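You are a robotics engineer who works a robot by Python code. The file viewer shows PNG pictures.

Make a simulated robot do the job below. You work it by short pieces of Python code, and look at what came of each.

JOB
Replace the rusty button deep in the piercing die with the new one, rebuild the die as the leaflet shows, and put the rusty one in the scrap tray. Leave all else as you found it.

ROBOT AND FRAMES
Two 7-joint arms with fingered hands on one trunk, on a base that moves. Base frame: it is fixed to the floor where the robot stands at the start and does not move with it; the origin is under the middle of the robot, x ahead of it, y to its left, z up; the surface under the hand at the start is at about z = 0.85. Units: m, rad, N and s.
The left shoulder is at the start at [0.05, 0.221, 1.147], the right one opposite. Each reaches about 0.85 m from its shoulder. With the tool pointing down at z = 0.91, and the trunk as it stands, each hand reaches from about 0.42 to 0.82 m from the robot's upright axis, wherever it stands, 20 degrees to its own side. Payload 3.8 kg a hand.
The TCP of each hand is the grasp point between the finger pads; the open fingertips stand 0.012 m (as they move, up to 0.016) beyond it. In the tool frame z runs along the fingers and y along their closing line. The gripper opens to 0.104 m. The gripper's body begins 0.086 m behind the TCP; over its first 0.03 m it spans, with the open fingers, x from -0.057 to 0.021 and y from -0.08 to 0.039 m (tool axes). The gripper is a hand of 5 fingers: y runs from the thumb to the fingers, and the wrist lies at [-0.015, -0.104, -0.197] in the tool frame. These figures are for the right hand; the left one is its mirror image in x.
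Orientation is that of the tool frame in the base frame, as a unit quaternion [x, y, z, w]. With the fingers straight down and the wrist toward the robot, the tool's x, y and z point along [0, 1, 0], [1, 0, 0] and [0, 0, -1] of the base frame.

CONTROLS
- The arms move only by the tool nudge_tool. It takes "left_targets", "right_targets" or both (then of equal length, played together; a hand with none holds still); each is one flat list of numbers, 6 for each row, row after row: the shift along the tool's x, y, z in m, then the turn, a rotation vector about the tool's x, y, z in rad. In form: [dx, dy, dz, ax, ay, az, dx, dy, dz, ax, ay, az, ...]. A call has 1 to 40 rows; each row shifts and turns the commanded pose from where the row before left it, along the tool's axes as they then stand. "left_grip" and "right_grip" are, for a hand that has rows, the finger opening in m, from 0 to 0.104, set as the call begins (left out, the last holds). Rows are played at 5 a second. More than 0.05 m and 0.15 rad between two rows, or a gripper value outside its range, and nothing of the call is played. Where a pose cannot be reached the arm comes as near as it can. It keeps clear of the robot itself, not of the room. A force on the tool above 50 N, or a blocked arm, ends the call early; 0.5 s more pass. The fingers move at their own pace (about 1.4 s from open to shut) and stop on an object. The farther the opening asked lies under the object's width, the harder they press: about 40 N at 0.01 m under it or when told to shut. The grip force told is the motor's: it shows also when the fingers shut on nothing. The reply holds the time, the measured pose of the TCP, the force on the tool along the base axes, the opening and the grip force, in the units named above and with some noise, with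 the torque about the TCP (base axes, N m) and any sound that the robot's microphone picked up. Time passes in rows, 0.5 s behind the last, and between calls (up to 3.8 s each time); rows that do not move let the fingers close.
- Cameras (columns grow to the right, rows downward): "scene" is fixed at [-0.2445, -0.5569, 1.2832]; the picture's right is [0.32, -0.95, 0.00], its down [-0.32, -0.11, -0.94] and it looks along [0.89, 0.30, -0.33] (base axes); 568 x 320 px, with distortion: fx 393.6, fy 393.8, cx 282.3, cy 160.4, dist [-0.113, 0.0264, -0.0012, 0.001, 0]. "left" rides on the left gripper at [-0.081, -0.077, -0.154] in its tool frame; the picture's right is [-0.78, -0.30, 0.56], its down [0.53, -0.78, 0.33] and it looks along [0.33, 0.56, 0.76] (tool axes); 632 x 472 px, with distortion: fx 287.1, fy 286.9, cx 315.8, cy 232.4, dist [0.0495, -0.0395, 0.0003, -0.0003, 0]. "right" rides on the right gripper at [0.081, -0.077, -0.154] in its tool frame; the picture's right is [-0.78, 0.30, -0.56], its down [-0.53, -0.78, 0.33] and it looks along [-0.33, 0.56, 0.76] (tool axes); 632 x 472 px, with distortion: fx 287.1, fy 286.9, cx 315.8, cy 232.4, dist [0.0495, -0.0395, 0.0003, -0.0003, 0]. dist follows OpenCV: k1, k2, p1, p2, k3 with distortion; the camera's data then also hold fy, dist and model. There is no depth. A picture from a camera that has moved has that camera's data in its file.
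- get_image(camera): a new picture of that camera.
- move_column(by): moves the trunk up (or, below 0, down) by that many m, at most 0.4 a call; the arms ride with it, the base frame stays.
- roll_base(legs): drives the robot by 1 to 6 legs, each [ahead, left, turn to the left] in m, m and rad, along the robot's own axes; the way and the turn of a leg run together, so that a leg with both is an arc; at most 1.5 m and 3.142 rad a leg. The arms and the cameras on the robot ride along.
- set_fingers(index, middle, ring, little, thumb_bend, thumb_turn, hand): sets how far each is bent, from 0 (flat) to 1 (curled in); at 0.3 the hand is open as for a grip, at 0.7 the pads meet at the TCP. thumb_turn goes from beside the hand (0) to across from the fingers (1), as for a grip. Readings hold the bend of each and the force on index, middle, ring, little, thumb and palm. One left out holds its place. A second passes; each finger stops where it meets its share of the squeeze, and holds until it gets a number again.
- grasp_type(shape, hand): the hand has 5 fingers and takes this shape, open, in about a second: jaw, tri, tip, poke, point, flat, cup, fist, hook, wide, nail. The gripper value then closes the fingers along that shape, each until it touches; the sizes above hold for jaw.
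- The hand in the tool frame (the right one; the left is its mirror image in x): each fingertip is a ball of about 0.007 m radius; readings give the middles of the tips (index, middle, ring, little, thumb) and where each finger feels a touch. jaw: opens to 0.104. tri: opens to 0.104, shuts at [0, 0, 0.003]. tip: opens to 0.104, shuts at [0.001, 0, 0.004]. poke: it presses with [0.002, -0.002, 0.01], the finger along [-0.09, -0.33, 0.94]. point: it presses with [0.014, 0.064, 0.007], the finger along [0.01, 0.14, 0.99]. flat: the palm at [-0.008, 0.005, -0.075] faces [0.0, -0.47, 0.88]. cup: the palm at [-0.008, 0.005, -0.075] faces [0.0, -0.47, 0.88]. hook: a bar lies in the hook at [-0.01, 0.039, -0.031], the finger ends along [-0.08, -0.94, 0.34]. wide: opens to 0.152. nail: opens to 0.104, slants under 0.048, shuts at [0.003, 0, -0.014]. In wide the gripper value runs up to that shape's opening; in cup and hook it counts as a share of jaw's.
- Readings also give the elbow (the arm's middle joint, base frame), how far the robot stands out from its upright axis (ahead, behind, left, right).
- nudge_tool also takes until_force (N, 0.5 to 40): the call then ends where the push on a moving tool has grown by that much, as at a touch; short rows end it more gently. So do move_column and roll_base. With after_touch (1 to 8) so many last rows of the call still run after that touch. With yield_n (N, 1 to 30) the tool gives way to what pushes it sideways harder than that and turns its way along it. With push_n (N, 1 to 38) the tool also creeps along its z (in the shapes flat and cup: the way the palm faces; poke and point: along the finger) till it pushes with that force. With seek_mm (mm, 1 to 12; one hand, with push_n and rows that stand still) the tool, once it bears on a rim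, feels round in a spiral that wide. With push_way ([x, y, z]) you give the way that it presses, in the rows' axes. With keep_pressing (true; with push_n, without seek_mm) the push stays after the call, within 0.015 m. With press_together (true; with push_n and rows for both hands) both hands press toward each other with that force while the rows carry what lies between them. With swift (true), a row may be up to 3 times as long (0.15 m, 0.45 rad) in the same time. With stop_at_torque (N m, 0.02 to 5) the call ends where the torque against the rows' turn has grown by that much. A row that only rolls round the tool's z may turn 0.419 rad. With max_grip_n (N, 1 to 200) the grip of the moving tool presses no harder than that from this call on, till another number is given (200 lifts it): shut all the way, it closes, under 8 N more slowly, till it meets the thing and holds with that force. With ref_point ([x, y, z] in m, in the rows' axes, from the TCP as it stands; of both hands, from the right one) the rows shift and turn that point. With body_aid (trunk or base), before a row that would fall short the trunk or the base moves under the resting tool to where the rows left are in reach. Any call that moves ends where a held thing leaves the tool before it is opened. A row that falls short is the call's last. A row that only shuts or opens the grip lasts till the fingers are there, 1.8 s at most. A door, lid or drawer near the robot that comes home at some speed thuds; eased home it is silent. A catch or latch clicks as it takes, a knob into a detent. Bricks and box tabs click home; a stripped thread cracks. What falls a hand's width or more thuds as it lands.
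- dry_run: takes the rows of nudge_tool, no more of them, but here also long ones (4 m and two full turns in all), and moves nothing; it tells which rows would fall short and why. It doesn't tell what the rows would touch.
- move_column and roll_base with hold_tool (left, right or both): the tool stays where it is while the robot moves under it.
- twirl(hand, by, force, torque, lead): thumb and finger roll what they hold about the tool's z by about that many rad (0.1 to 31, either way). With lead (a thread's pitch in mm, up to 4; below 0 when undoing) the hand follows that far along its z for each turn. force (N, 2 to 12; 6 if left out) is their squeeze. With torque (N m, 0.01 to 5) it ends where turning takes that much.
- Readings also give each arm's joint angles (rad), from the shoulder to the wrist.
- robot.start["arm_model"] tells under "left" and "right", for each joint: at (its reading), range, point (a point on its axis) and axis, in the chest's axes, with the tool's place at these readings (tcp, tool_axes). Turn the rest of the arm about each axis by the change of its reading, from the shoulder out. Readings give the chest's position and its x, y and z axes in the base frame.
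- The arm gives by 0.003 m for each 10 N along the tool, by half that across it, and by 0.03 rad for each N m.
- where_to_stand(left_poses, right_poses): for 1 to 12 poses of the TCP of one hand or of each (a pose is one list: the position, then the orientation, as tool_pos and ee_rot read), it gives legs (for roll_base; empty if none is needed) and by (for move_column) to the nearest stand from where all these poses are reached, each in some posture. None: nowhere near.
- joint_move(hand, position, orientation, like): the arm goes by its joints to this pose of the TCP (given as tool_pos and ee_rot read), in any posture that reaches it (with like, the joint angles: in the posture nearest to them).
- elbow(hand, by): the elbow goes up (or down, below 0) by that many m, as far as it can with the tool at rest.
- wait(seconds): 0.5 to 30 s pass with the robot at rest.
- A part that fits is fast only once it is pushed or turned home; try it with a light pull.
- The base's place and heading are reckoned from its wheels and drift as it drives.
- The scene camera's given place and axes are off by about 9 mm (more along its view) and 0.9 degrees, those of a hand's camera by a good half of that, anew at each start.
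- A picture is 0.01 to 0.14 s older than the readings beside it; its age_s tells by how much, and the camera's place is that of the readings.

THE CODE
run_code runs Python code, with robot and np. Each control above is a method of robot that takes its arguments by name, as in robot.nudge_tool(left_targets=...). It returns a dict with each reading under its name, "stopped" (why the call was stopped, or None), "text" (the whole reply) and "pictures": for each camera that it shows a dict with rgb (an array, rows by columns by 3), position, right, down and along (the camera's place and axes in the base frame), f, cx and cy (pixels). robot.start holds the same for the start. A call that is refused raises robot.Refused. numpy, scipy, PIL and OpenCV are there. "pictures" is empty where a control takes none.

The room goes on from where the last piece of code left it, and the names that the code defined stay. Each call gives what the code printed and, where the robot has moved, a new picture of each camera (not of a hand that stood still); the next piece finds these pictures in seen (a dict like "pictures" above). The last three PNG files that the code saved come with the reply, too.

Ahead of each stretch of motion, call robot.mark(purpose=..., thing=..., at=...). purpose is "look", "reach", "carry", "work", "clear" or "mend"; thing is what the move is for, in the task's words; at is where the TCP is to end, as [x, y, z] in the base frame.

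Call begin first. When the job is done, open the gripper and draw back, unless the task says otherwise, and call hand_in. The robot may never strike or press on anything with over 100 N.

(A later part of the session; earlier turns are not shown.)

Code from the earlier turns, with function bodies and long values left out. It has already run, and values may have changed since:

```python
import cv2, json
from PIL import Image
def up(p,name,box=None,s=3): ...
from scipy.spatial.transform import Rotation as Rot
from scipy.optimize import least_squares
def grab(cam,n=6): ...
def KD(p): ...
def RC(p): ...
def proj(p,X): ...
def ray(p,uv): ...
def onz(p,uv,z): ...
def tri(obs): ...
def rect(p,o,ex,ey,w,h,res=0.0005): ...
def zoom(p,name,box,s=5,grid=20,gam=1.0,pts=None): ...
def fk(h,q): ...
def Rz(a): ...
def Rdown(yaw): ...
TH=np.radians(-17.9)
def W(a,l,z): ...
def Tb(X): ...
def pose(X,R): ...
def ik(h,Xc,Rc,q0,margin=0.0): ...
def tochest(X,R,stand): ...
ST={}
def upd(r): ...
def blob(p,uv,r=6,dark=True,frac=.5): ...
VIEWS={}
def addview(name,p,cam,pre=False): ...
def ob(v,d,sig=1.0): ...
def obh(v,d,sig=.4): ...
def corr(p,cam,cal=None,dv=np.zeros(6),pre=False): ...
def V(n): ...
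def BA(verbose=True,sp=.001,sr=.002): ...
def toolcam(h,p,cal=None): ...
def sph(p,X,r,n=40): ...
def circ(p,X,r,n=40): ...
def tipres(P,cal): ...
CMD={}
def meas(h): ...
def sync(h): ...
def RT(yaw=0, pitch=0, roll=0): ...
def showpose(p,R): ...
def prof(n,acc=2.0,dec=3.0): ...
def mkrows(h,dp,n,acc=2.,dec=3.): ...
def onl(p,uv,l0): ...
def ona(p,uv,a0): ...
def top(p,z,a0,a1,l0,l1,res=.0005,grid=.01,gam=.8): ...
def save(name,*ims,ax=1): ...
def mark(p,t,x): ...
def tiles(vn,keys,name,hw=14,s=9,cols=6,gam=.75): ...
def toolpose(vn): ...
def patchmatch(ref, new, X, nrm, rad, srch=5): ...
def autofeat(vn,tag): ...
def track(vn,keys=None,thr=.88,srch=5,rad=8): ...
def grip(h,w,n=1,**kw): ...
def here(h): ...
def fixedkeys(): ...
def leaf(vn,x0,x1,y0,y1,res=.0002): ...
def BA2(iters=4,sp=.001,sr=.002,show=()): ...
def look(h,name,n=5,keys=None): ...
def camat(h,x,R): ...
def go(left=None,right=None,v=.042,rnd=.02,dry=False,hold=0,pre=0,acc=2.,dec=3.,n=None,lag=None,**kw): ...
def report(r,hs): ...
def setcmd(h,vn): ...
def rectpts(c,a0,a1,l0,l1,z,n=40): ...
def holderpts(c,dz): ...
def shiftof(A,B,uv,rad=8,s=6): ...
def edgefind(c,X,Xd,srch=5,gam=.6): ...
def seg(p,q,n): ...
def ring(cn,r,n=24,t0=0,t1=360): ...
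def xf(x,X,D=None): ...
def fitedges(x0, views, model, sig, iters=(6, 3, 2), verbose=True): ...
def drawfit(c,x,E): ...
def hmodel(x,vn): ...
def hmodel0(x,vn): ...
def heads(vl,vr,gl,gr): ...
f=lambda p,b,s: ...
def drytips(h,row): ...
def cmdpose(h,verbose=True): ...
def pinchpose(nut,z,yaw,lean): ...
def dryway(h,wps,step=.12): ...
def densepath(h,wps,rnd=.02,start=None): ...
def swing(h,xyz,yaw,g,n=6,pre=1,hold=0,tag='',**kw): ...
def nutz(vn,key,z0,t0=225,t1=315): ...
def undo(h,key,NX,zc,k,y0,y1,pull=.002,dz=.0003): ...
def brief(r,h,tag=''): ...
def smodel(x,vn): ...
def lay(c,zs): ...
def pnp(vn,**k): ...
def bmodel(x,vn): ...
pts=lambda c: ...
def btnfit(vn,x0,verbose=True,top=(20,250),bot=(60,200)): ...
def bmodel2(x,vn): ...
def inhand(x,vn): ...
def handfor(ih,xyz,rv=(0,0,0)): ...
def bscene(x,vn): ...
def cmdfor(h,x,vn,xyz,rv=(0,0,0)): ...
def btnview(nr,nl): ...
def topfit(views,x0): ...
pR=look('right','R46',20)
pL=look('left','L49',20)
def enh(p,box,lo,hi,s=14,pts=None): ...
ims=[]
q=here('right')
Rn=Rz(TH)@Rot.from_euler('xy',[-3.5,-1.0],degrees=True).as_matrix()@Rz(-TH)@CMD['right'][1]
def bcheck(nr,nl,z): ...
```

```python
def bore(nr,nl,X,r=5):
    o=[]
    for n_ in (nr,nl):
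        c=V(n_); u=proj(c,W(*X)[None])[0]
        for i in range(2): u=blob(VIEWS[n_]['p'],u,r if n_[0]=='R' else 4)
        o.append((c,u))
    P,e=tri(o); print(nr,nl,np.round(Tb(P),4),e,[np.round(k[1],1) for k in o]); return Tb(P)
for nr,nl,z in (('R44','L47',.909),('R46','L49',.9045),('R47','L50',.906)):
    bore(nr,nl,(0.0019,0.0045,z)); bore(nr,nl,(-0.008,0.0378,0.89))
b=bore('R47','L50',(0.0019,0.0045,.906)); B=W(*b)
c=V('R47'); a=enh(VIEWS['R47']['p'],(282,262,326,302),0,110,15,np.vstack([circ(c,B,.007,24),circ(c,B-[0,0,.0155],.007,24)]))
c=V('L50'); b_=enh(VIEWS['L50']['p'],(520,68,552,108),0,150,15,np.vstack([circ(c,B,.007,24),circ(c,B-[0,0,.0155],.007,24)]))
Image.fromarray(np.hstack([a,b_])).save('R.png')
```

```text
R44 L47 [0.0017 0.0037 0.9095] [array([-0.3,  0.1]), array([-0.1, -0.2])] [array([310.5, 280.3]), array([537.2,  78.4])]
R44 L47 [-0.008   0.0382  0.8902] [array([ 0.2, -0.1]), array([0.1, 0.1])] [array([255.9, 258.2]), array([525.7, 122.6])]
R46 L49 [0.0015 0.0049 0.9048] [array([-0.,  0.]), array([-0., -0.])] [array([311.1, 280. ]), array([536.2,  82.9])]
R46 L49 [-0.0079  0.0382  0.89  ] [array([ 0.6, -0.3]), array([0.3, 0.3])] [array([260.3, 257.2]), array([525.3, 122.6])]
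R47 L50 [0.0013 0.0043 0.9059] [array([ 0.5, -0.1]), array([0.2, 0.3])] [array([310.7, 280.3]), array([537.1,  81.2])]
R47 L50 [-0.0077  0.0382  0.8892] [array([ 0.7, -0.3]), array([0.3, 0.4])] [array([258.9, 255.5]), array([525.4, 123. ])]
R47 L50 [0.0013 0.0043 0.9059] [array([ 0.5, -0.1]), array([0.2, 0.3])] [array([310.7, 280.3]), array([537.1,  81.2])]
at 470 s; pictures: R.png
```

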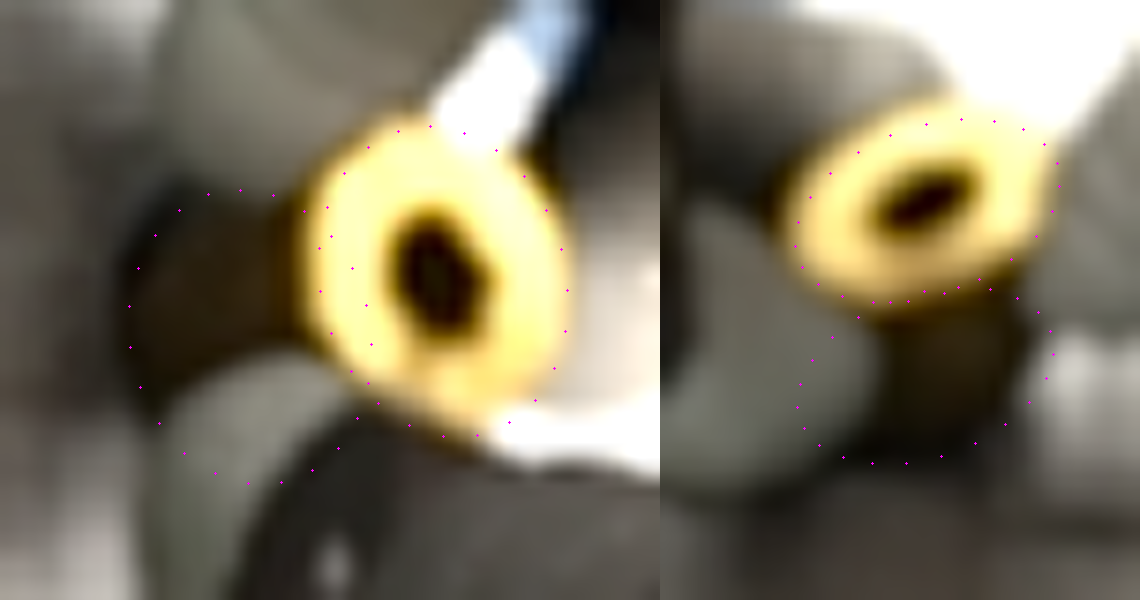

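```python
q=here('right')
r=go(right=[((q[0]+0.0005,q[1]+0.0003,q[2]-0.0005),None),((q[0]+0.0005,q[1]+0.0003,q[2]-0.0045),None)],v=.0012,rnd=.0003,hold=1,until_force=2.5)
def bcheck(nr,nl,z):
    pR=look('right',nr,12); pL=look('left',nl,12)
    b=bore(nr,nl,(0.0019,0.0045,z)); B=W(*b); bore(nr,nl,(-0.008,0.0378,0.89))
    c=V(nr); a=enh(VIEWS[nr]['p'],(282,262,326,302),0,130,15,np.vstack([circ(c,B,.007,24),circ(c,W(.0021,.0047,.89),.007,24)]))
    c=V(nl); b_=enh(VIEWS[nl]['p'],(520,68,552,108),0,170,15,np.vstack([circ(c,B,.007,24),circ(c,W(.0021,.0047,.89),.007,24)]))
    Image.fromarray(np.hstack([a,b_])).save('R.png'); return b
b=bcheck('R48','L51',0.9035)
```

```text
t 471.4 stopped: stopped in row 6 (right hand): the force on the tool changed by as much as was asked; the commanded pose now lies on the row's line, as far along as the tool got
   right_touch : [[0.0064, 0.0052, 0.0035], [-0.0054, 0.0036, 0.0044], None, None, [-0.0001, -0.0056, 0.0029]]
  right [0.0014 0.0033 0.9043] roll -3.9 pitch -0.6 yaw 19.8 | meas-cmd mm [1.3 0.6 2.3] elbow [-0.26 -0.32  1.11]
     F [-0.2  0.6  0.7] T [-0.01  0.01  0.02] w 0.0066 g 4.6 ff [1.7, 2.7, 0.0, 0.1, 3.8, 0.0]
R48 n 22 rms 0.29 dv [ 0.2  0.9  1.   2.2  2.2 -1.2] tool [0.0012 0.0039 0.9042] roll -4.0 pitch -0.4 yaw 19.7
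L51 n 19 rms 0.31 dv [-0.8  0.2  0.6  0.6  1.8  0.8] tool [-0.0193  0.272   1.045 ] roll 0.2 pitch -0.1 yaw -25.1
R48 L51 [0.0031 0.0044 0.9041] [array([ 0.4, -0.1]), array([0.1, 0.3])] [array([311.7, 279.3]), array([535.1,  82.4])]
R48 L51 [-0.0077  0.0381  0.8896] [array([ 0.7, -0.3]), array([0.3, 0.4])] [array([259.9, 255.5]), array([525.4, 122.7])]
at 471 s; pictures: scene, R.png
```

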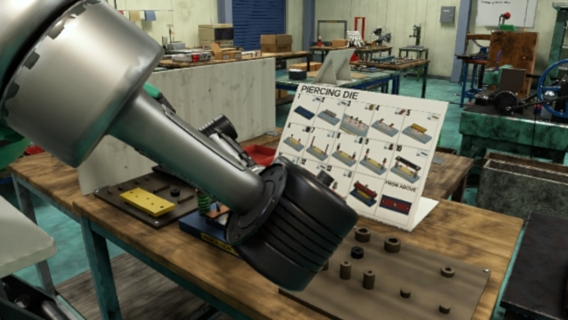

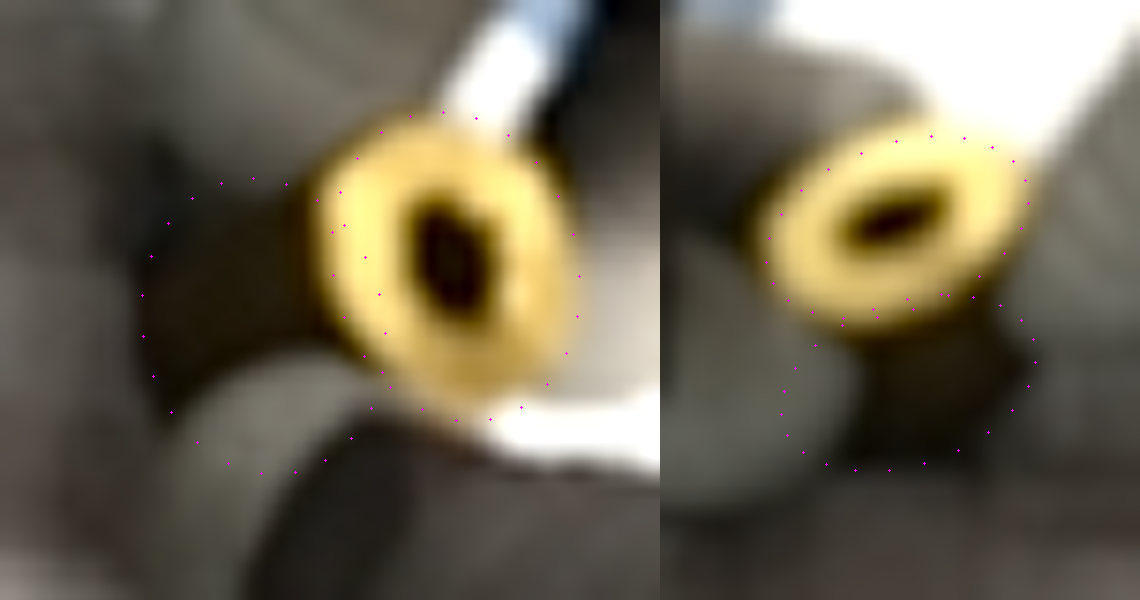

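```python
q=here('right')
r=go(right=[((q[0]-0.0009,q[1]+0.0003,q[2]-0.0012),None)],n=3,hold=1)
b=bcheck('R49','L52',0.903)
```

```text
t 472.3 stopped: None
   right_touch : [[0.0054, 0.0057, 0.0039], [-0.0049, 0.0044, 0.0028], None, None, [0.0001, -0.005, 0.0036]]
  right [0.0009 0.0031 0.9038] roll -3.9 pitch -0.4 yaw 19.8 | meas-cmd mm [ 0.4 -0.5  0.7] elbow [-0.27 -0.32  1.11]
     F [ 0.5 -0.   2.9] T [-0.03  0.03 -0.01] w 0.0069 g 4.9 ff [2.9, 2.9, 0.0, 0.1, 4.2, 0.1]
R49 n 24 rms 0.34 dv [-1.6 -0.1  0.6  0.   1.6  1.3] tool [0.0007 0.0039 0.9034] roll -4.0 pitch -0.3 yaw 19.7
L52 n 19 rms 0.28 dv [-0.8  0.1  0.5  0.4  1.9  0.9] tool [-0.0194  0.2722  1.0452] roll 0.2 pitch -0.1 yaw -25.1
R49 L52 [0.0016 0.0053 0.9046] [array([-0.6,  0.1]), array([-0.2, -0.4])] [array([312.1, 278.6]), array([536.4,  83.7])]
R49 L52 [-0.0077  0.0381  0.8889] [array([ 0.6, -0.2]), array([0.3, 0.3])] [array([260.6, 255.1]), array([525.5, 123.1])]
at 472 s; pictures: scene, R.png
```

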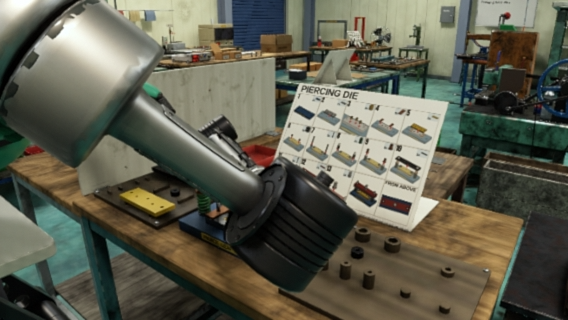

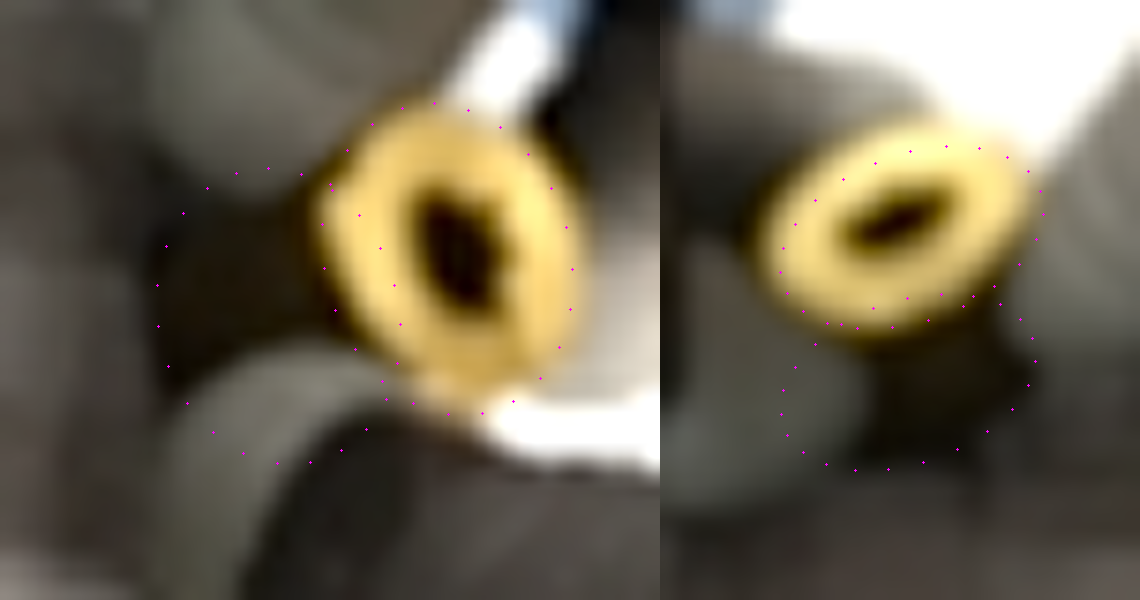

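```python
r=grip('right',0.017,2)
pR=look('right','R50',8); pL=look('left','L53',8)
c=V('R50'); a=enh(pR,(276,256,332,308),0,200,12,circ(c,W(.0021,.0047,.89),.007,24))
c=V('L53'); b_=enh(pL,(514,62,558,114),0,220,12,circ(c,W(.0021,.0047,.89),.007,24))
Image.fromarray(np.hstack([a,b_])).save('R.png')
```

```text
t 473.7 stopped: None
   right_mean force : [0.27 0.08 2.  ]
   right_touch : [[0.0131, 0.0149, 0.0124], None, None, None, None]
  right [-0.0009  0.002   0.9039] roll -3.9 pitch -0.4 yaw 19.8 | meas-cmd mm [-1.3 -1.5  0.8] elbow [-0.27 -0.32  1.11]
     F [ 0.2 -0.5  2.1] T [ 0.02 -0.02 -0.02] w 0.0151 g 0.0 ff [1.7, 0.0, 0.0, 0.0, 0.0, 0.1]
     tips [[0.0103, 0.0153, 0.0035], [-0.0091, 0.0129, 0.0034], [-0.024, -0.005, -0.0637], [-0.036, -0.0067, -0.0695], [0.0006, -0.0142, 0.002]]
R50 n 24 rms 0.35 dv [-1.2  0.2  0.4 -0.7  1.8  1.4] tool [-0.0001  0.0038  0.9031] roll -4.0 pitch -0.3 yaw 19.6
L53 n 19 rms 0.31 dv [-0.6  0.1  0.6  0.4  1.5  0.9] tool [-0.0196  0.2718  1.0451] roll 0.2 pitch -0.0 yaw -25.1
at 474 s; pictures: scene, right, R.png
```

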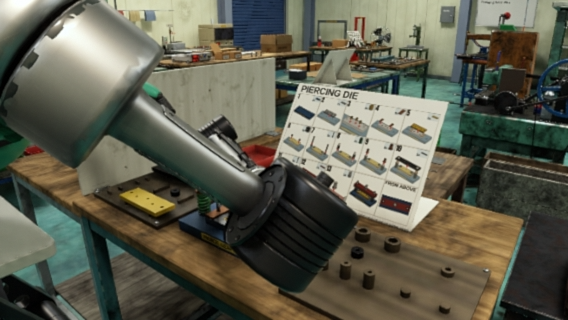

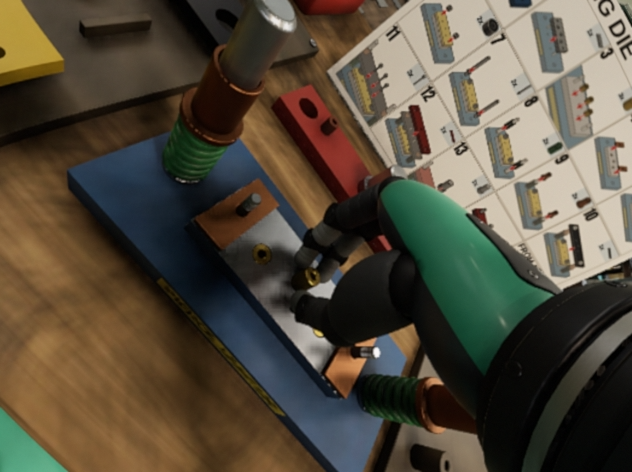

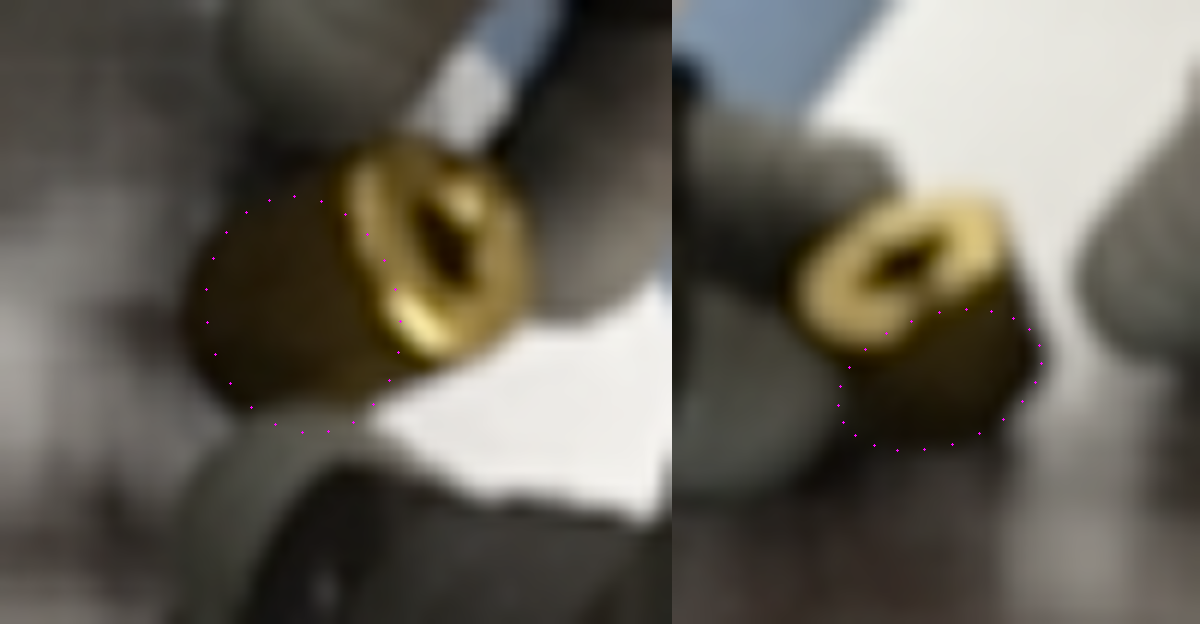

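```python
pR=look('right','R51',20); pL=look('left','L54',20)
def cylpts(c,x,Lb=0.0155,r=.007):
    R=Rz(TH)@Rot.from_rotvec(x[3:6]).as_matrix(); T=W(*x[:3]); d=(c['position']-T)@R; ph=np.arctan2(d[1],d[0]); dh=np.hypot(d[0],d[1]); al=np.arccos(r/dh)
    E=[ring((0,0,0),r,24)]
    for s in(1,-1):
        e=np.array([np.cos(ph+s*al),np.sin(ph+s*al),0])*r; E.append(seg(e+[0,0,-.002],e+[0,0,-Lb+.002],5))
    E.append(ring((0,0,-Lb),r,11,np.degrees(ph)-75,np.degrees(ph)+75)); return E
P,e=tri([(V('R51'),np.array([312.6,276.2])),(V('L54'),np.array([533.3,83.4]))]); print(Tb(P),e)
def showb(x,nr,nl,hiR=160,hiL=200,f='R.png'):
    c=V(nr); a=enh(VIEWS[nr]['p'],(282,260,326,302),0,hiR,16,np.vstack([drawfit(c,x,cylpts(c,x))]))
    for u,v in circ(c,W(.0021,.0047,.89),.0071,24): cv2.circle(a,(int((u-282+.5)*16),int((v-260+.5)*16)),1,(0,255,255),-1)
    c=V(nl); b_=enh(VIEWS[nl]['p'],(516,66,554,108),0,hiL,16,np.vstack([drawfit(c,x,cylpts(c,x))]))
    for u,v in circ(c,W(.0021,.0047,.89),.0071,24): cv2.circle(b_,(int((u-516+.5)*16),int((v-66+.5)*16)),1,(0,255,255),-1)
    Image.fromarray(np.hstack([a,b_])).save(f)
xb=np.r_[Tb(P),np.radians([5,13,0])]
showb(xb,'R51','L54')
```

```text
R51 n 24 rms 0.35 dv [-1.2  0.2  0.5 -0.6  1.8  1.4] tool [-0.0001  0.0038  0.9031] roll -4.0 pitch -0.3 yaw 19.6
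L54 n 19 rms 0.31 dv [-0.6 -0.   0.5  0.1  1.4  1. ] tool [-0.0196  0.2718  1.0452] roll 0.2 pitch -0.0 yaw -25.1
[0.004  0.0051 0.9034] [array([ 0.6, -0.1]), array([0.2, 0.4])]
at 474 s; pictures: R.png
```

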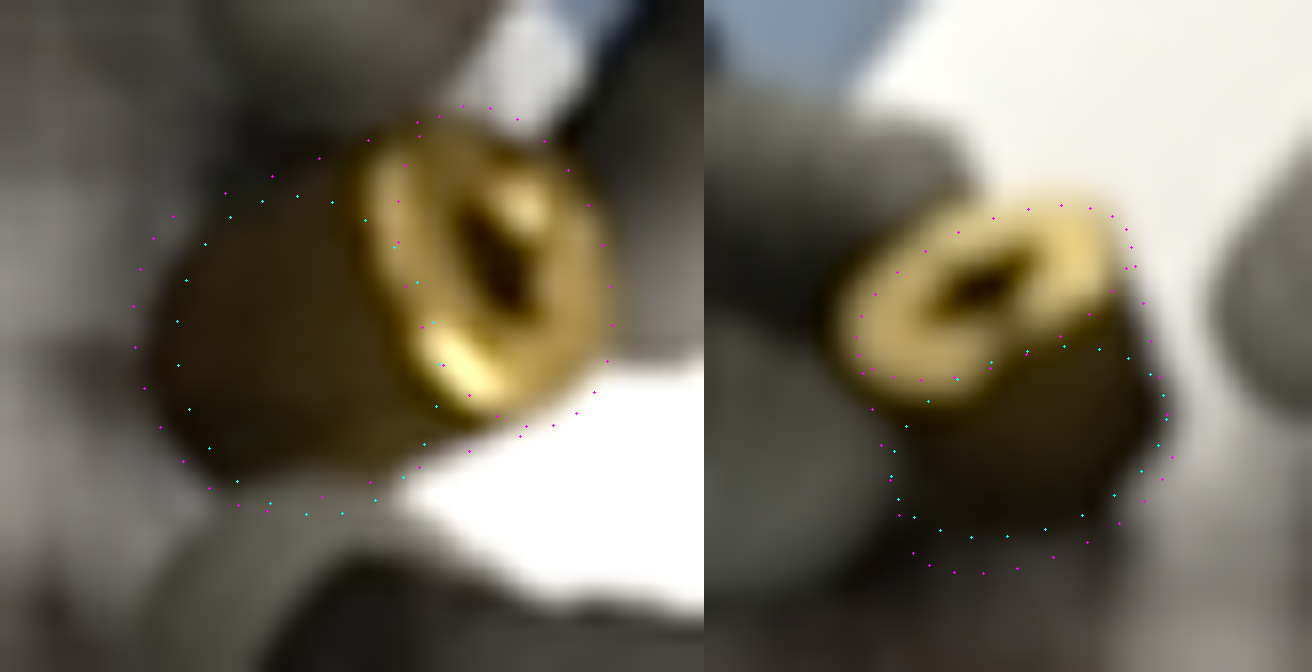

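```python
mark('mend','new button',(0.001,0.004,0.904))
def govis(h,vn,xyz,Rv,**kw):
    pv,Rv0=toolpose(vn); pc,Rc=CMD[h]
    return go(**{h:[(tuple(Tb(W(*xyz)+pc-pv)),Rv@Rv0.T@Rc)]},**kw)
def RTT(yaw,pitch,roll): return Rz(TH)@Rot.from_euler('xy',[roll,-pitch],degrees=True).as_matrix()@Rz(-TH)@RT(yaw)
r=govis('right','R51',(0.0024,0.0048,0.9052),RTT(20,-3,0),n=3,hold=1)
pR=look('right','R52',12); pL=look('left','L55',12)
showb(xb,'R52','L55')
```

```text
t 475.0 stopped: None
  right [0.0019 0.0041 0.9055] roll 0.9 pitch -2.9 yaw 20.4 | meas-cmd mm [-1.  -0.5  0.3] elbow [-0.26 -0.32  1.11]
     F [-0.8  0.3  0.6] T [-0.04 -0.01  0.04] w 0.0174 g 0.0 ff [0.0, 0.0, 0.0, 0.0, 0.1, 0.0]
R52 n 23 rms 0.27 dv [-0.7  0.8  0.1 -1.3  0.9 -0.1] tool [0.0029 0.0048 0.9054] roll 1.0 pitch -2.9 yaw 20.3
L55 n 19 rms 0.29 dv [-1.  -0.1  0.  -0.4  2.2  1.3] tool [-0.0196  0.272   1.0456] roll 0.2 pitch -0.1 yaw -25.1
at 475 s; pictures: scene, right, R.png
```

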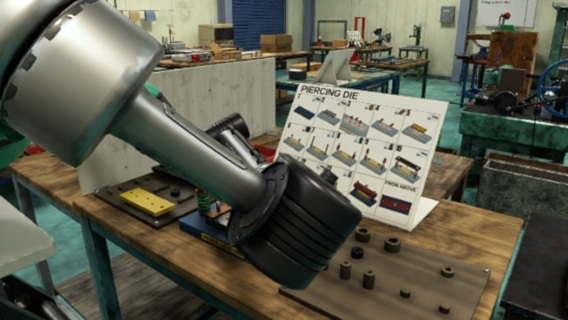

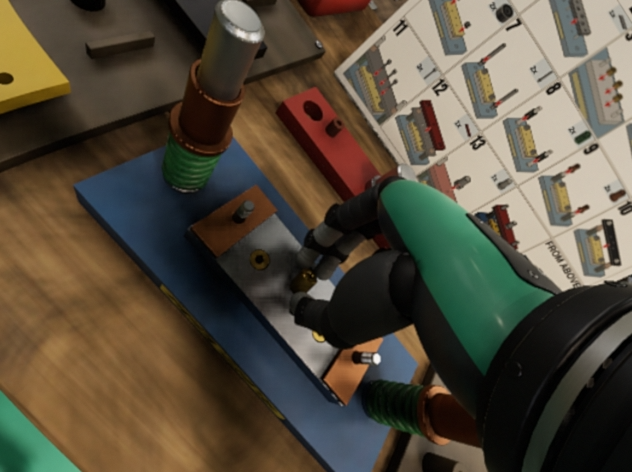

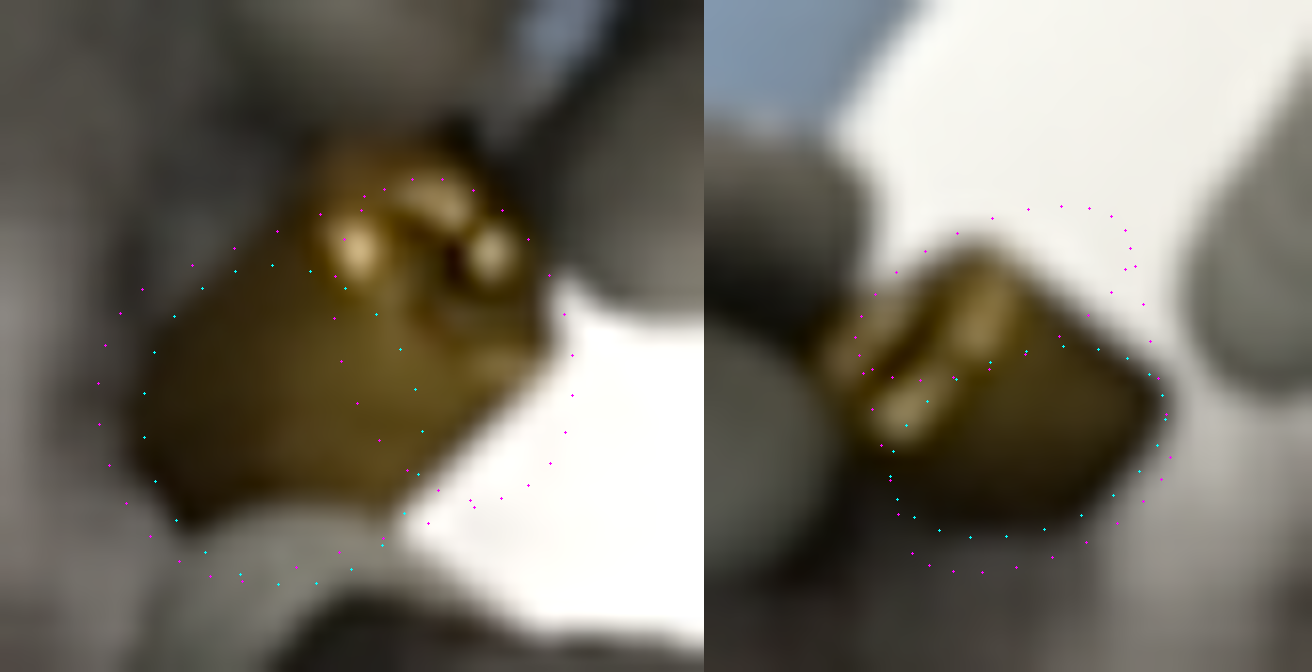

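```python
pR=look('right','R53',20); pL=look('left','L56',20)
print(ST['right_fingertips'])
pv,Rv=toolpose('R53'); print(np.round([Tb(pv+Rv@np.array(t)) for t in ST['right_fingertips']],4))
P,e=tri([(V('R53'),np.array([309.6,275.3])),(V('L56'),np.array([528.6,87.3]))]); print(Tb(P),e)
xb=np.r_[Tb(P),np.radians([3,42,0])]
def m(x,vn):
    E=cylpts(V(vn),x); return E[1:3]+[ring((0,0,0),.0067,20)]
showb(xb,'R53','L56',hiR=120,hiL=160)
```

```text
R53 n 23 rms 0.26 dv [-0.7  0.9  0.1 -1.   0.9 -0. ] tool [0.0029 0.0048 0.9054] roll 1.0 pitch -2.9 yaw 20.3
L56 n 19 rms 0.29 dv [-1.  -0.1  0.  -0.4  2.2  1.3] tool [-0.0196  0.272   1.0456] roll 0.2 pitch -0.1 yaw -25.1
[[0.0087, 0.0152, 0.0045], [-0.0097, 0.015, 0.0041], [-0.0245, -0.0077, -0.0577], [-0.036, -0.0085, -0.0645], [0.0005, -0.0153, 0.002]]
[[ 0.0139  0.0182  0.9003]
 [ 0.0201  0.0009  0.9004]
 [ 0.0073 -0.0208  0.963 ]
 [ 0.0109 -0.0319  0.9696]
 [-0.0117 -0.0001  0.9042]]
[0.0076 0.0072 0.9005] [array([-0.5,  0.3]), array([-0.3, -0.3])]
at 475 s; pictures: R.png
```

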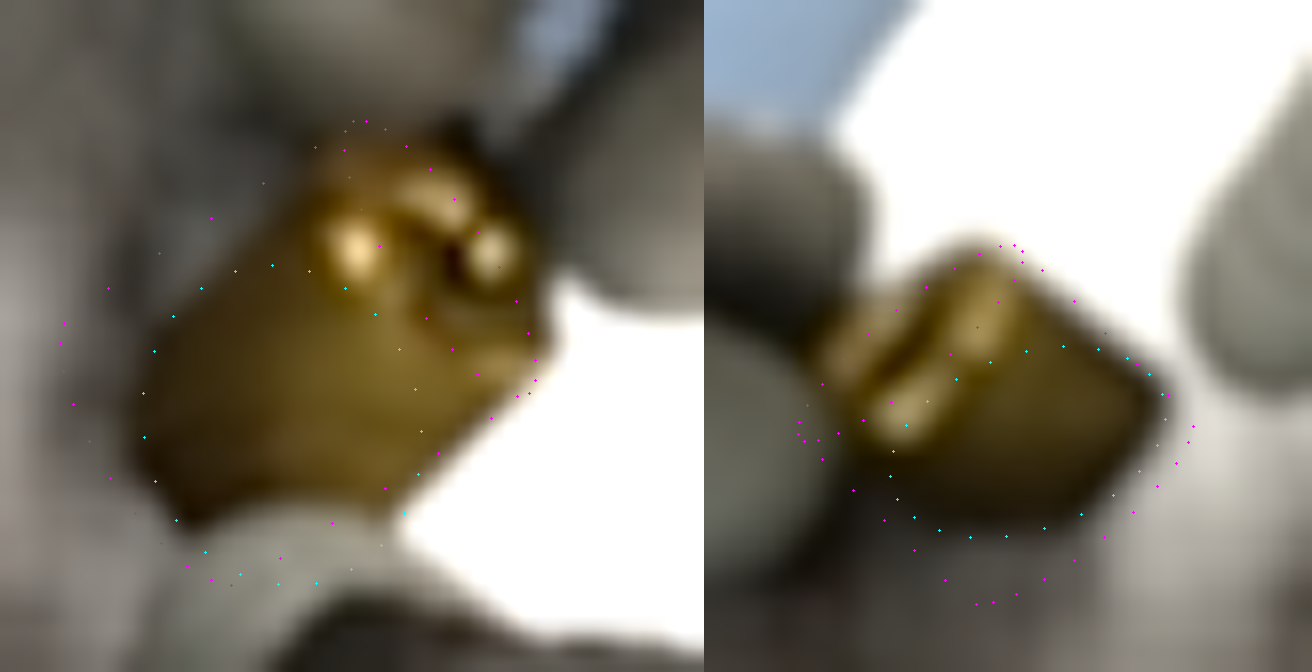

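```python
def sdf(P,x,Lb,f=.001,r=.007):
    R=Rz(TH)@Rot.from_rotvec([x[3],x[4],0]).as_matrix(); q=(P-W(*x[:3]))@R
    d=np.stack([np.hypot(q[...,0],q[...,1])-r+f,np.abs(q[...,2]+Lb/2)-Lb/2+f],-1)
    return np.minimum(d.max(-1),0)+np.linalg.norm(np.maximum(d,0),axis=-1)-f
def silfit(obs,x0,Lb=.0155):
    rays=[]
    for vn,uv in obs:
        c=V(vn); d=ray(c,np.array(uv,float)); t0=np.linalg.norm(W(*x0[:3])-c['position']); t=t0+np.linspace(-.03,.03,241)
        rays.append(c['position']+d[:,None,:]*t[None,:,None])
    Pp=np.concatenate(rays)
    s=least_squares(lambda x:sdf(Pp,x,Lb).min(1)*1000,x0[:5],x_scale=[.001]*3+[.1]*2,loss='soft_l1',f_scale=.3,diff_step=None)
    x=np.r_[s.x,0]; n=Rot.from_rotvec(x[3:6]).as_matrix()[:,2]
    print('L',Lb,'top',np.round(x[:3],4),'bottom',np.round(x[:3]-n*Lb,4),'tilt',round(np.degrees(np.arccos(n[2])),1),'az',round(np.degrees(np.arctan2(n[1],n[0])),1),'res',np.round(s.fun,1)); return x
Rp=np.array([(420,490),(470,430),(520,385),(180,305),(250,250),(300,195),(135,400),(140,470),(185,525),(555,330),(535,230),(480,150),(400,135)])/16+[281.5,259.5]
Lp=(np.array([(1030,275),(1090,320),(1150,365),(1168,400),(1135,470),(975,238),(920,270),(860,300),(815,350)])-[704,0])/16+[515.5,65.5]
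for Lb in(.014,.015,.016): xb=silfit([('R53',Rp),('L56',Lp)],np.array([.009,.007,.9005,-.1,.7]),Lb)
xb=silfit([('R53',Rp),('L56',Lp)],np.array([.009,.007,.9005,-.1,.7]),.015)
showb(xb,'R53','L56',hiR=120,hiL=160)
Rp=np.array([(400,470),(470,440),(540,405),(240,210),(320,165),(160,300),(150,380),(190,460),(610,300),(590,200),(520,140),(440,120)])/16+[281.5,259.5]
Lp=(np.array([(1120,270),(1145,335),(1168,400),(1150,460),(1100,195),(1020,200),(930,225),(835,300),(860,385)])-[704,0])/16+[515.5,65.5]
_=silfit([('R51',Rp),('L54',Lp)],np.array([.004,.005,.903,0,.2]),.015)
```

```text
L 0.014 top [0.0071 0.0081 0.9011] bottom [0.0013 0.0046 0.8888] tilt 28.9 az 30.4 res [-0.3 -0.4 -0.1 -0.3 -1.1 -1.2  0.   0.9  0.8  0.   0.4  1.1  0.1 -0.5 -0.3  0.   0.7  0.6  0.4 -0.4  0.2  0.4]
L 0.015 top [0.0076 0.008  0.9006] bottom [0.0013 0.0041 0.8876] tilt 29.7 az 32.0 res [-0.4 -0.5 -0.1 -0.1 -1.  -1.2 -0.3  0.4  0.3 -0.1  0.2  1.  -0.  -0.2 -0.1  0.   0.5  0.1  0.5 -0.5  0.   0.2]
L 0.016 top [0.0079 0.0079 0.9003] bottom [0.0015 0.0035 0.8864] tilt 29.1 az 34.6 res [-0.6 -0.6 -0.2  0.1 -0.9 -1.1 -0.4 -0.  -0.2 -0.2 -0.   0.8 -0.1 -0.1  0.   0.1  0.3 -0.2  0.5 -0.7 -0.2 -0.1]
L 0.015 top [0.0076 0.008  0.9006] bottom [0.0013 0.0041 0.8876] tilt 29.7 az 32.0 res [-0.4 -0.5 -0.1 -0.1 -1.  -1.2 -0.3  0.4  0.3 -0.1  0.2  1.  -0.  -0.2 -0.1  0.   0.5  0.1  0.5 -0.5  0.   0.2]
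L 0.015 top [0.0047 0.0053 0.9033] bottom [0.001  0.0055 0.8888] tilt 14.1 az -2.3 res [-0.4 -0.4 -0.6 -0.3 -0.1  0.2  1.   0.9 -0.2  0.1 -0.6 -0.6 -0.3 -0.1  0.  -0.1  1.1  0.6  1.1  1.7 -0.2]
at 475 s; pictures: R.png
```

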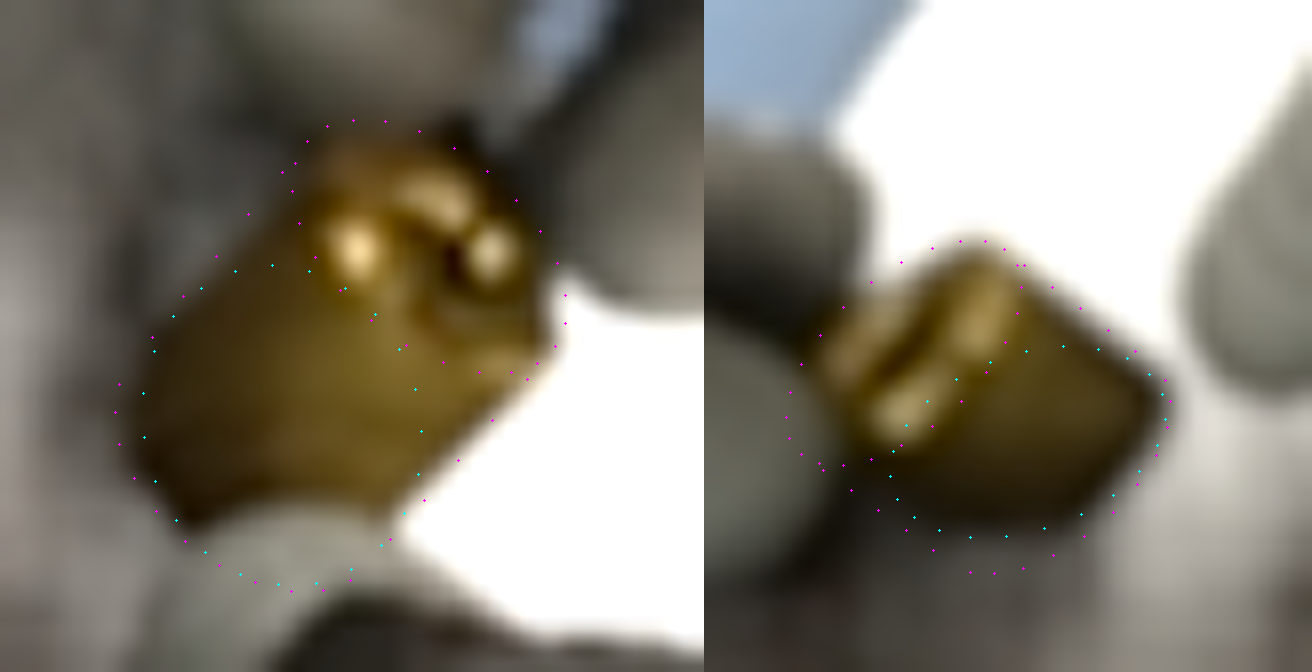

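```python
H=np.array([0.0021,0.0047,0.890]); az=np.radians(20); es=np.array([np.cos(az),np.sin(az),0]); el=np.array([-np.sin(az),np.cos(az),0])
ftool=np.array([-0.0005,0.0151,0.0043])
pv,Rv=toolpose('R53'); pc,Rc=CMD['right']
F=Tb(pv+Rv@ftool)-H; print('now',F@es,F@el,F[2])
def fway(s,lat,z,pitch):
    R=RT(20,pitch,0); p=W(*(H+es*s+el*lat+[0,0,z]))-R@ftool
    return (tuple(Tb(p+pc-pv)),R@Rv.T@Rc)
wps=[fway(.0132,0,.0121,1),fway(.0108,.0002,.0133,5),fway(.0090,.0002,.0128,8)]
print([np.round(w[0],4) for w in wps])
r=go(right=wps,n=8,rnd=.001,hold=1)
pR=look('right','R54',12); pL=look('left','L57',12)
pv2,Rv2=toolpose('R54'); F=Tb(pv2+Rv2@ftool)-H; print('now',F@es,F@el,F[2])
showb(np.array([.0021,.0047,.9055,0,0,0]),'R54','L57')
```

```text
now 0.015668735492544442 -0.0005749399328165056 0.010329182068595788
[array([0.0001, 0.0043, 0.9059]), array([-0.0025,  0.0036,  0.906 ]), array([-0.0043,  0.0029,  0.9047])]
t 477.3 stopped: None
   right_touch : [None, [-0.0059, 0.0115, 0.0087], None, None, [0.0041, -0.0189, 0.0119]]
  right [-0.0058  0.0032  0.9051] roll 0.4 pitch 8.2 yaw 19.9 | meas-cmd mm [-1.5  0.2  0.4] elbow [-0.29 -0.34  1.11]
     F [-0.5  0.2  3.7] T [-0.01  0.08  0.02] w 0.0161 g 0.1 ff [0.2, 1.1, 0.0, 0.0, 3.5, 0.1]
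R54 n 22 rms 0.23 dv [ 0.1  0.6  1.  -0.1  0.3  0.4] tool [-0.0043  0.0032  0.9061] roll 0.4 pitch 8.1 yaw 19.9
L57 n 20 rms 0.32 dv [-0.7 -0.3  0.1 -0.9  1.6  1. ] tool [-0.0198  0.2718  1.0456] roll 0.2 pitch -0.1 yaw -25.0
now 0.009029361686846349 0.00028490460918702395 0.013923673244278345
at 477 s; pictures: scene, right, R.png
```

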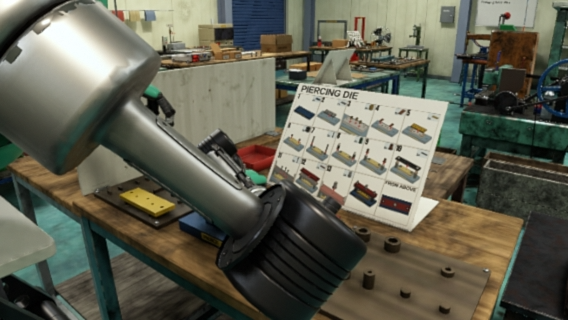

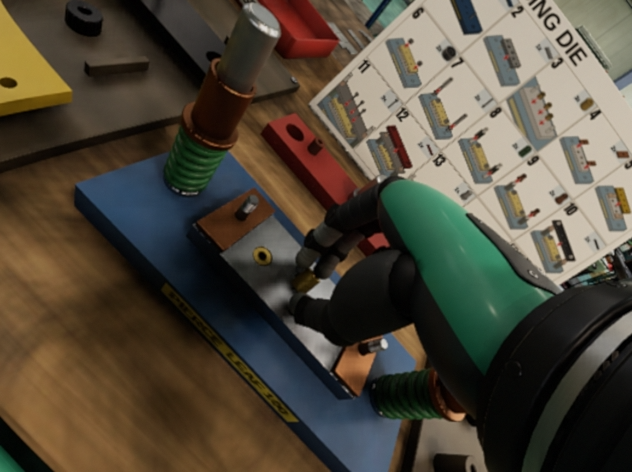

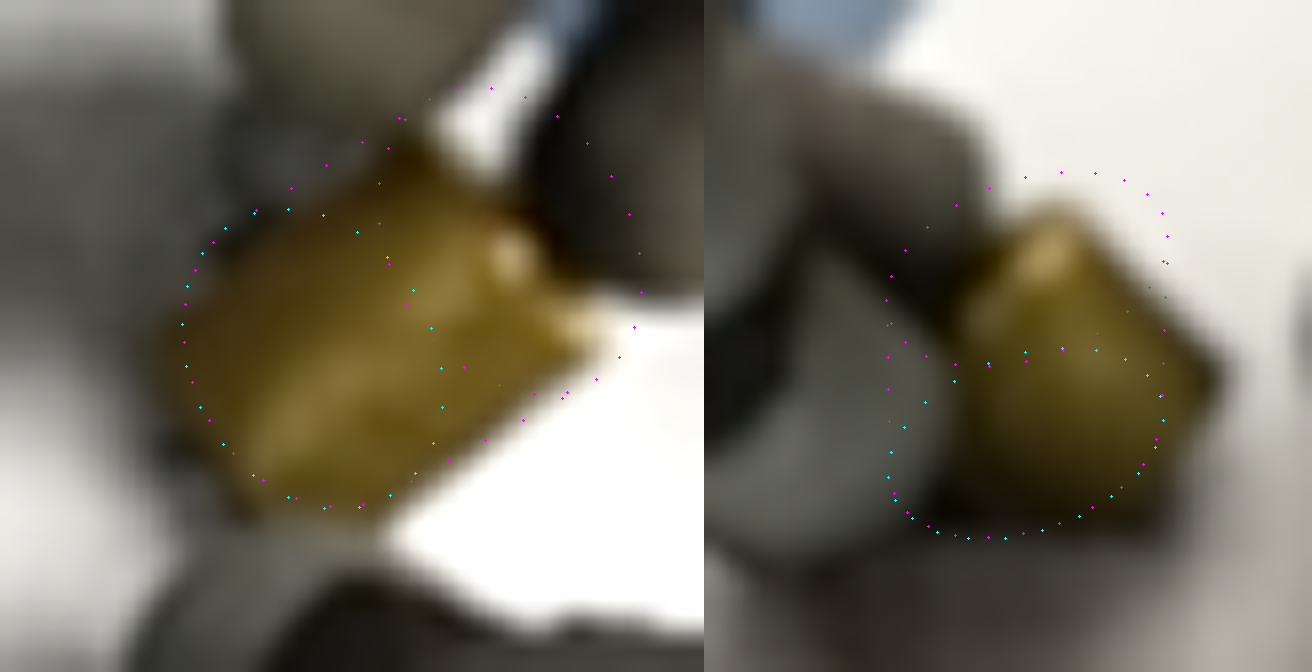

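```python
Rp=np.array([(200,290),(270,240),(350,185),(420,490),(500,425),(570,375),(150,350),(190,440),(240,510),(603,335),(410,145)])/16+[281.5,259.5]
Lp=(np.array([(1100,235),(1160,300),(1205,350),(1222,385),(1190,450),(1150,510),(1060,200),(1000,235)])-[704,0])/16+[515.5,65.5]
for Lb in(.014,.015,.016): xb=silfit([('R54',Rp),('L57',Lp)],np.array([.005,.005,.902,-.1,.6]),Lb)
xb=silfit([('R54',Rp),('L57',Lp)],np.array([.005,.005,.902,-.1,.6]),.015)
showb(xb,'R54','L57',hiR=120,hiL=160)
pv,Rv=toolpose('R54'); print(np.round([Tb(pv+Rv@np.array(t)) for t in ST['right_fingertips']],4)); print(ST['right_fingertips'])
print([np.round(Tb(pv+Rv@np.array(t)),4) for t in ST['right_touch'] if t is not None])
print({k:v for k,v in ST.items() if k.startswith('right') and k not in('right_fingertips',)})
zoom(VIEWS['R54']['p'],'S.png',(250,210,370,340),8,gam=.6)
zoom(VIEWS['L57']['p'],'L.png',(490,30,590,130),10,gam=.7)
```

```text
L 0.014 top [0.005  0.0044 0.9003] bottom [-0.0019  0.0034  0.8881] tilt 29.8 az 7.9 res [ 0.1 -0.4 -1.1 -0.9 -0.6 -0.1  0.4 -0.   0.2  0.9 -0.3 -0.2 -0.   0.   0.  -0.2  0.8  1.3  0.4]
L 0.015 top [0.0058 0.0041 0.9004] bottom [-0.0023  0.0036  0.8879] tilt 33.0 az 3.5 res [ 0.1 -0.4 -0.9 -0.8 -0.6 -0.3  0.2 -0.1  0.1  0.4 -0.8 -0.   0.1  0.1 -0.1 -0.3  0.6  0.9 -0.1]
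L 0.016 top [0.007  0.0031 0.9002] bottom [-0.0029  0.0041  0.8877] tilt 38.4 az -5.7 res [-0.1 -0.2 -0.5 -0.8 -1.  -0.9  0.  -0.   0.   0.1 -0.7 -0.1  0.1  0.2 -0.2 -0.4  0.7  0.4 -0.4]
L 0.015 top [0.0058 0.0041 0.9004] bottom [-0.0023  0.0036  0.8879] tilt 33.0 az 3.5 res [ 0.1 -0.4 -0.9 -0.8 -0.6 -0.3  0.2 -0.1  0.1  0.4 -0.8 -0.   0.1  0.1 -0.1 -0.3  0.6  0.9 -0.1]
[[ 0.0075  0.0167  0.9038]
 [ 0.0146 -0.0003  0.904 ]
 [-0.0097 -0.0252  0.9609]
 [-0.0068 -0.0364  0.9665]
 [-0.0189 -0.0018  0.9006]]
[[0.0087, 0.0152, 0.0045], [-0.0097, 0.0161, 0.0043], [-0.0245, -0.0069, -0.0565], [-0.036, -0.0072, -0.0623], [0.0002, -0.0161, 0.0032]]
[array([0.0095, 0.002 , 0.899 ]), array([-0.0218,  0.0013,  0.8916])]
{'right_tool_pos': [0.4035, -0.2312, 0.9051], 'right_ee_rot': [0.693, 0.718, 0.054, 0.047], 'right_force': [-0.4, 0.3, 3.7], 'right_wrist_torque': [0.02, 0.08, 0.02], 'right_width': 0.0161, 'right_gripper_force': 0.1, 'right_shape': 'tri', 'right_bend': [0.64, 0.63, 0.95, 0.96, 0.64, 1.0], 'right_finger forces': [0.2, 1.1, 0.0, 0.0, 3.5, 0.1], 'right_joint angles': [0.611, 0.63, -1.148, 1.897, 0.201, -1.026, 0.911], 'right_elbow': [0.0252, -0.4679, 1.1064], "right joints allow a turn about the tool's z of": [1.745, -3.665], 'right_mean force': [0.28, -0.01, 2.0], 'right_touch': [None, [-0.0059, 0.0115, 0.0087], None, None, [0.0041, -0.0189, 0.0119]]}
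at 477 s; pictures: R.png, S.png, L.png
```

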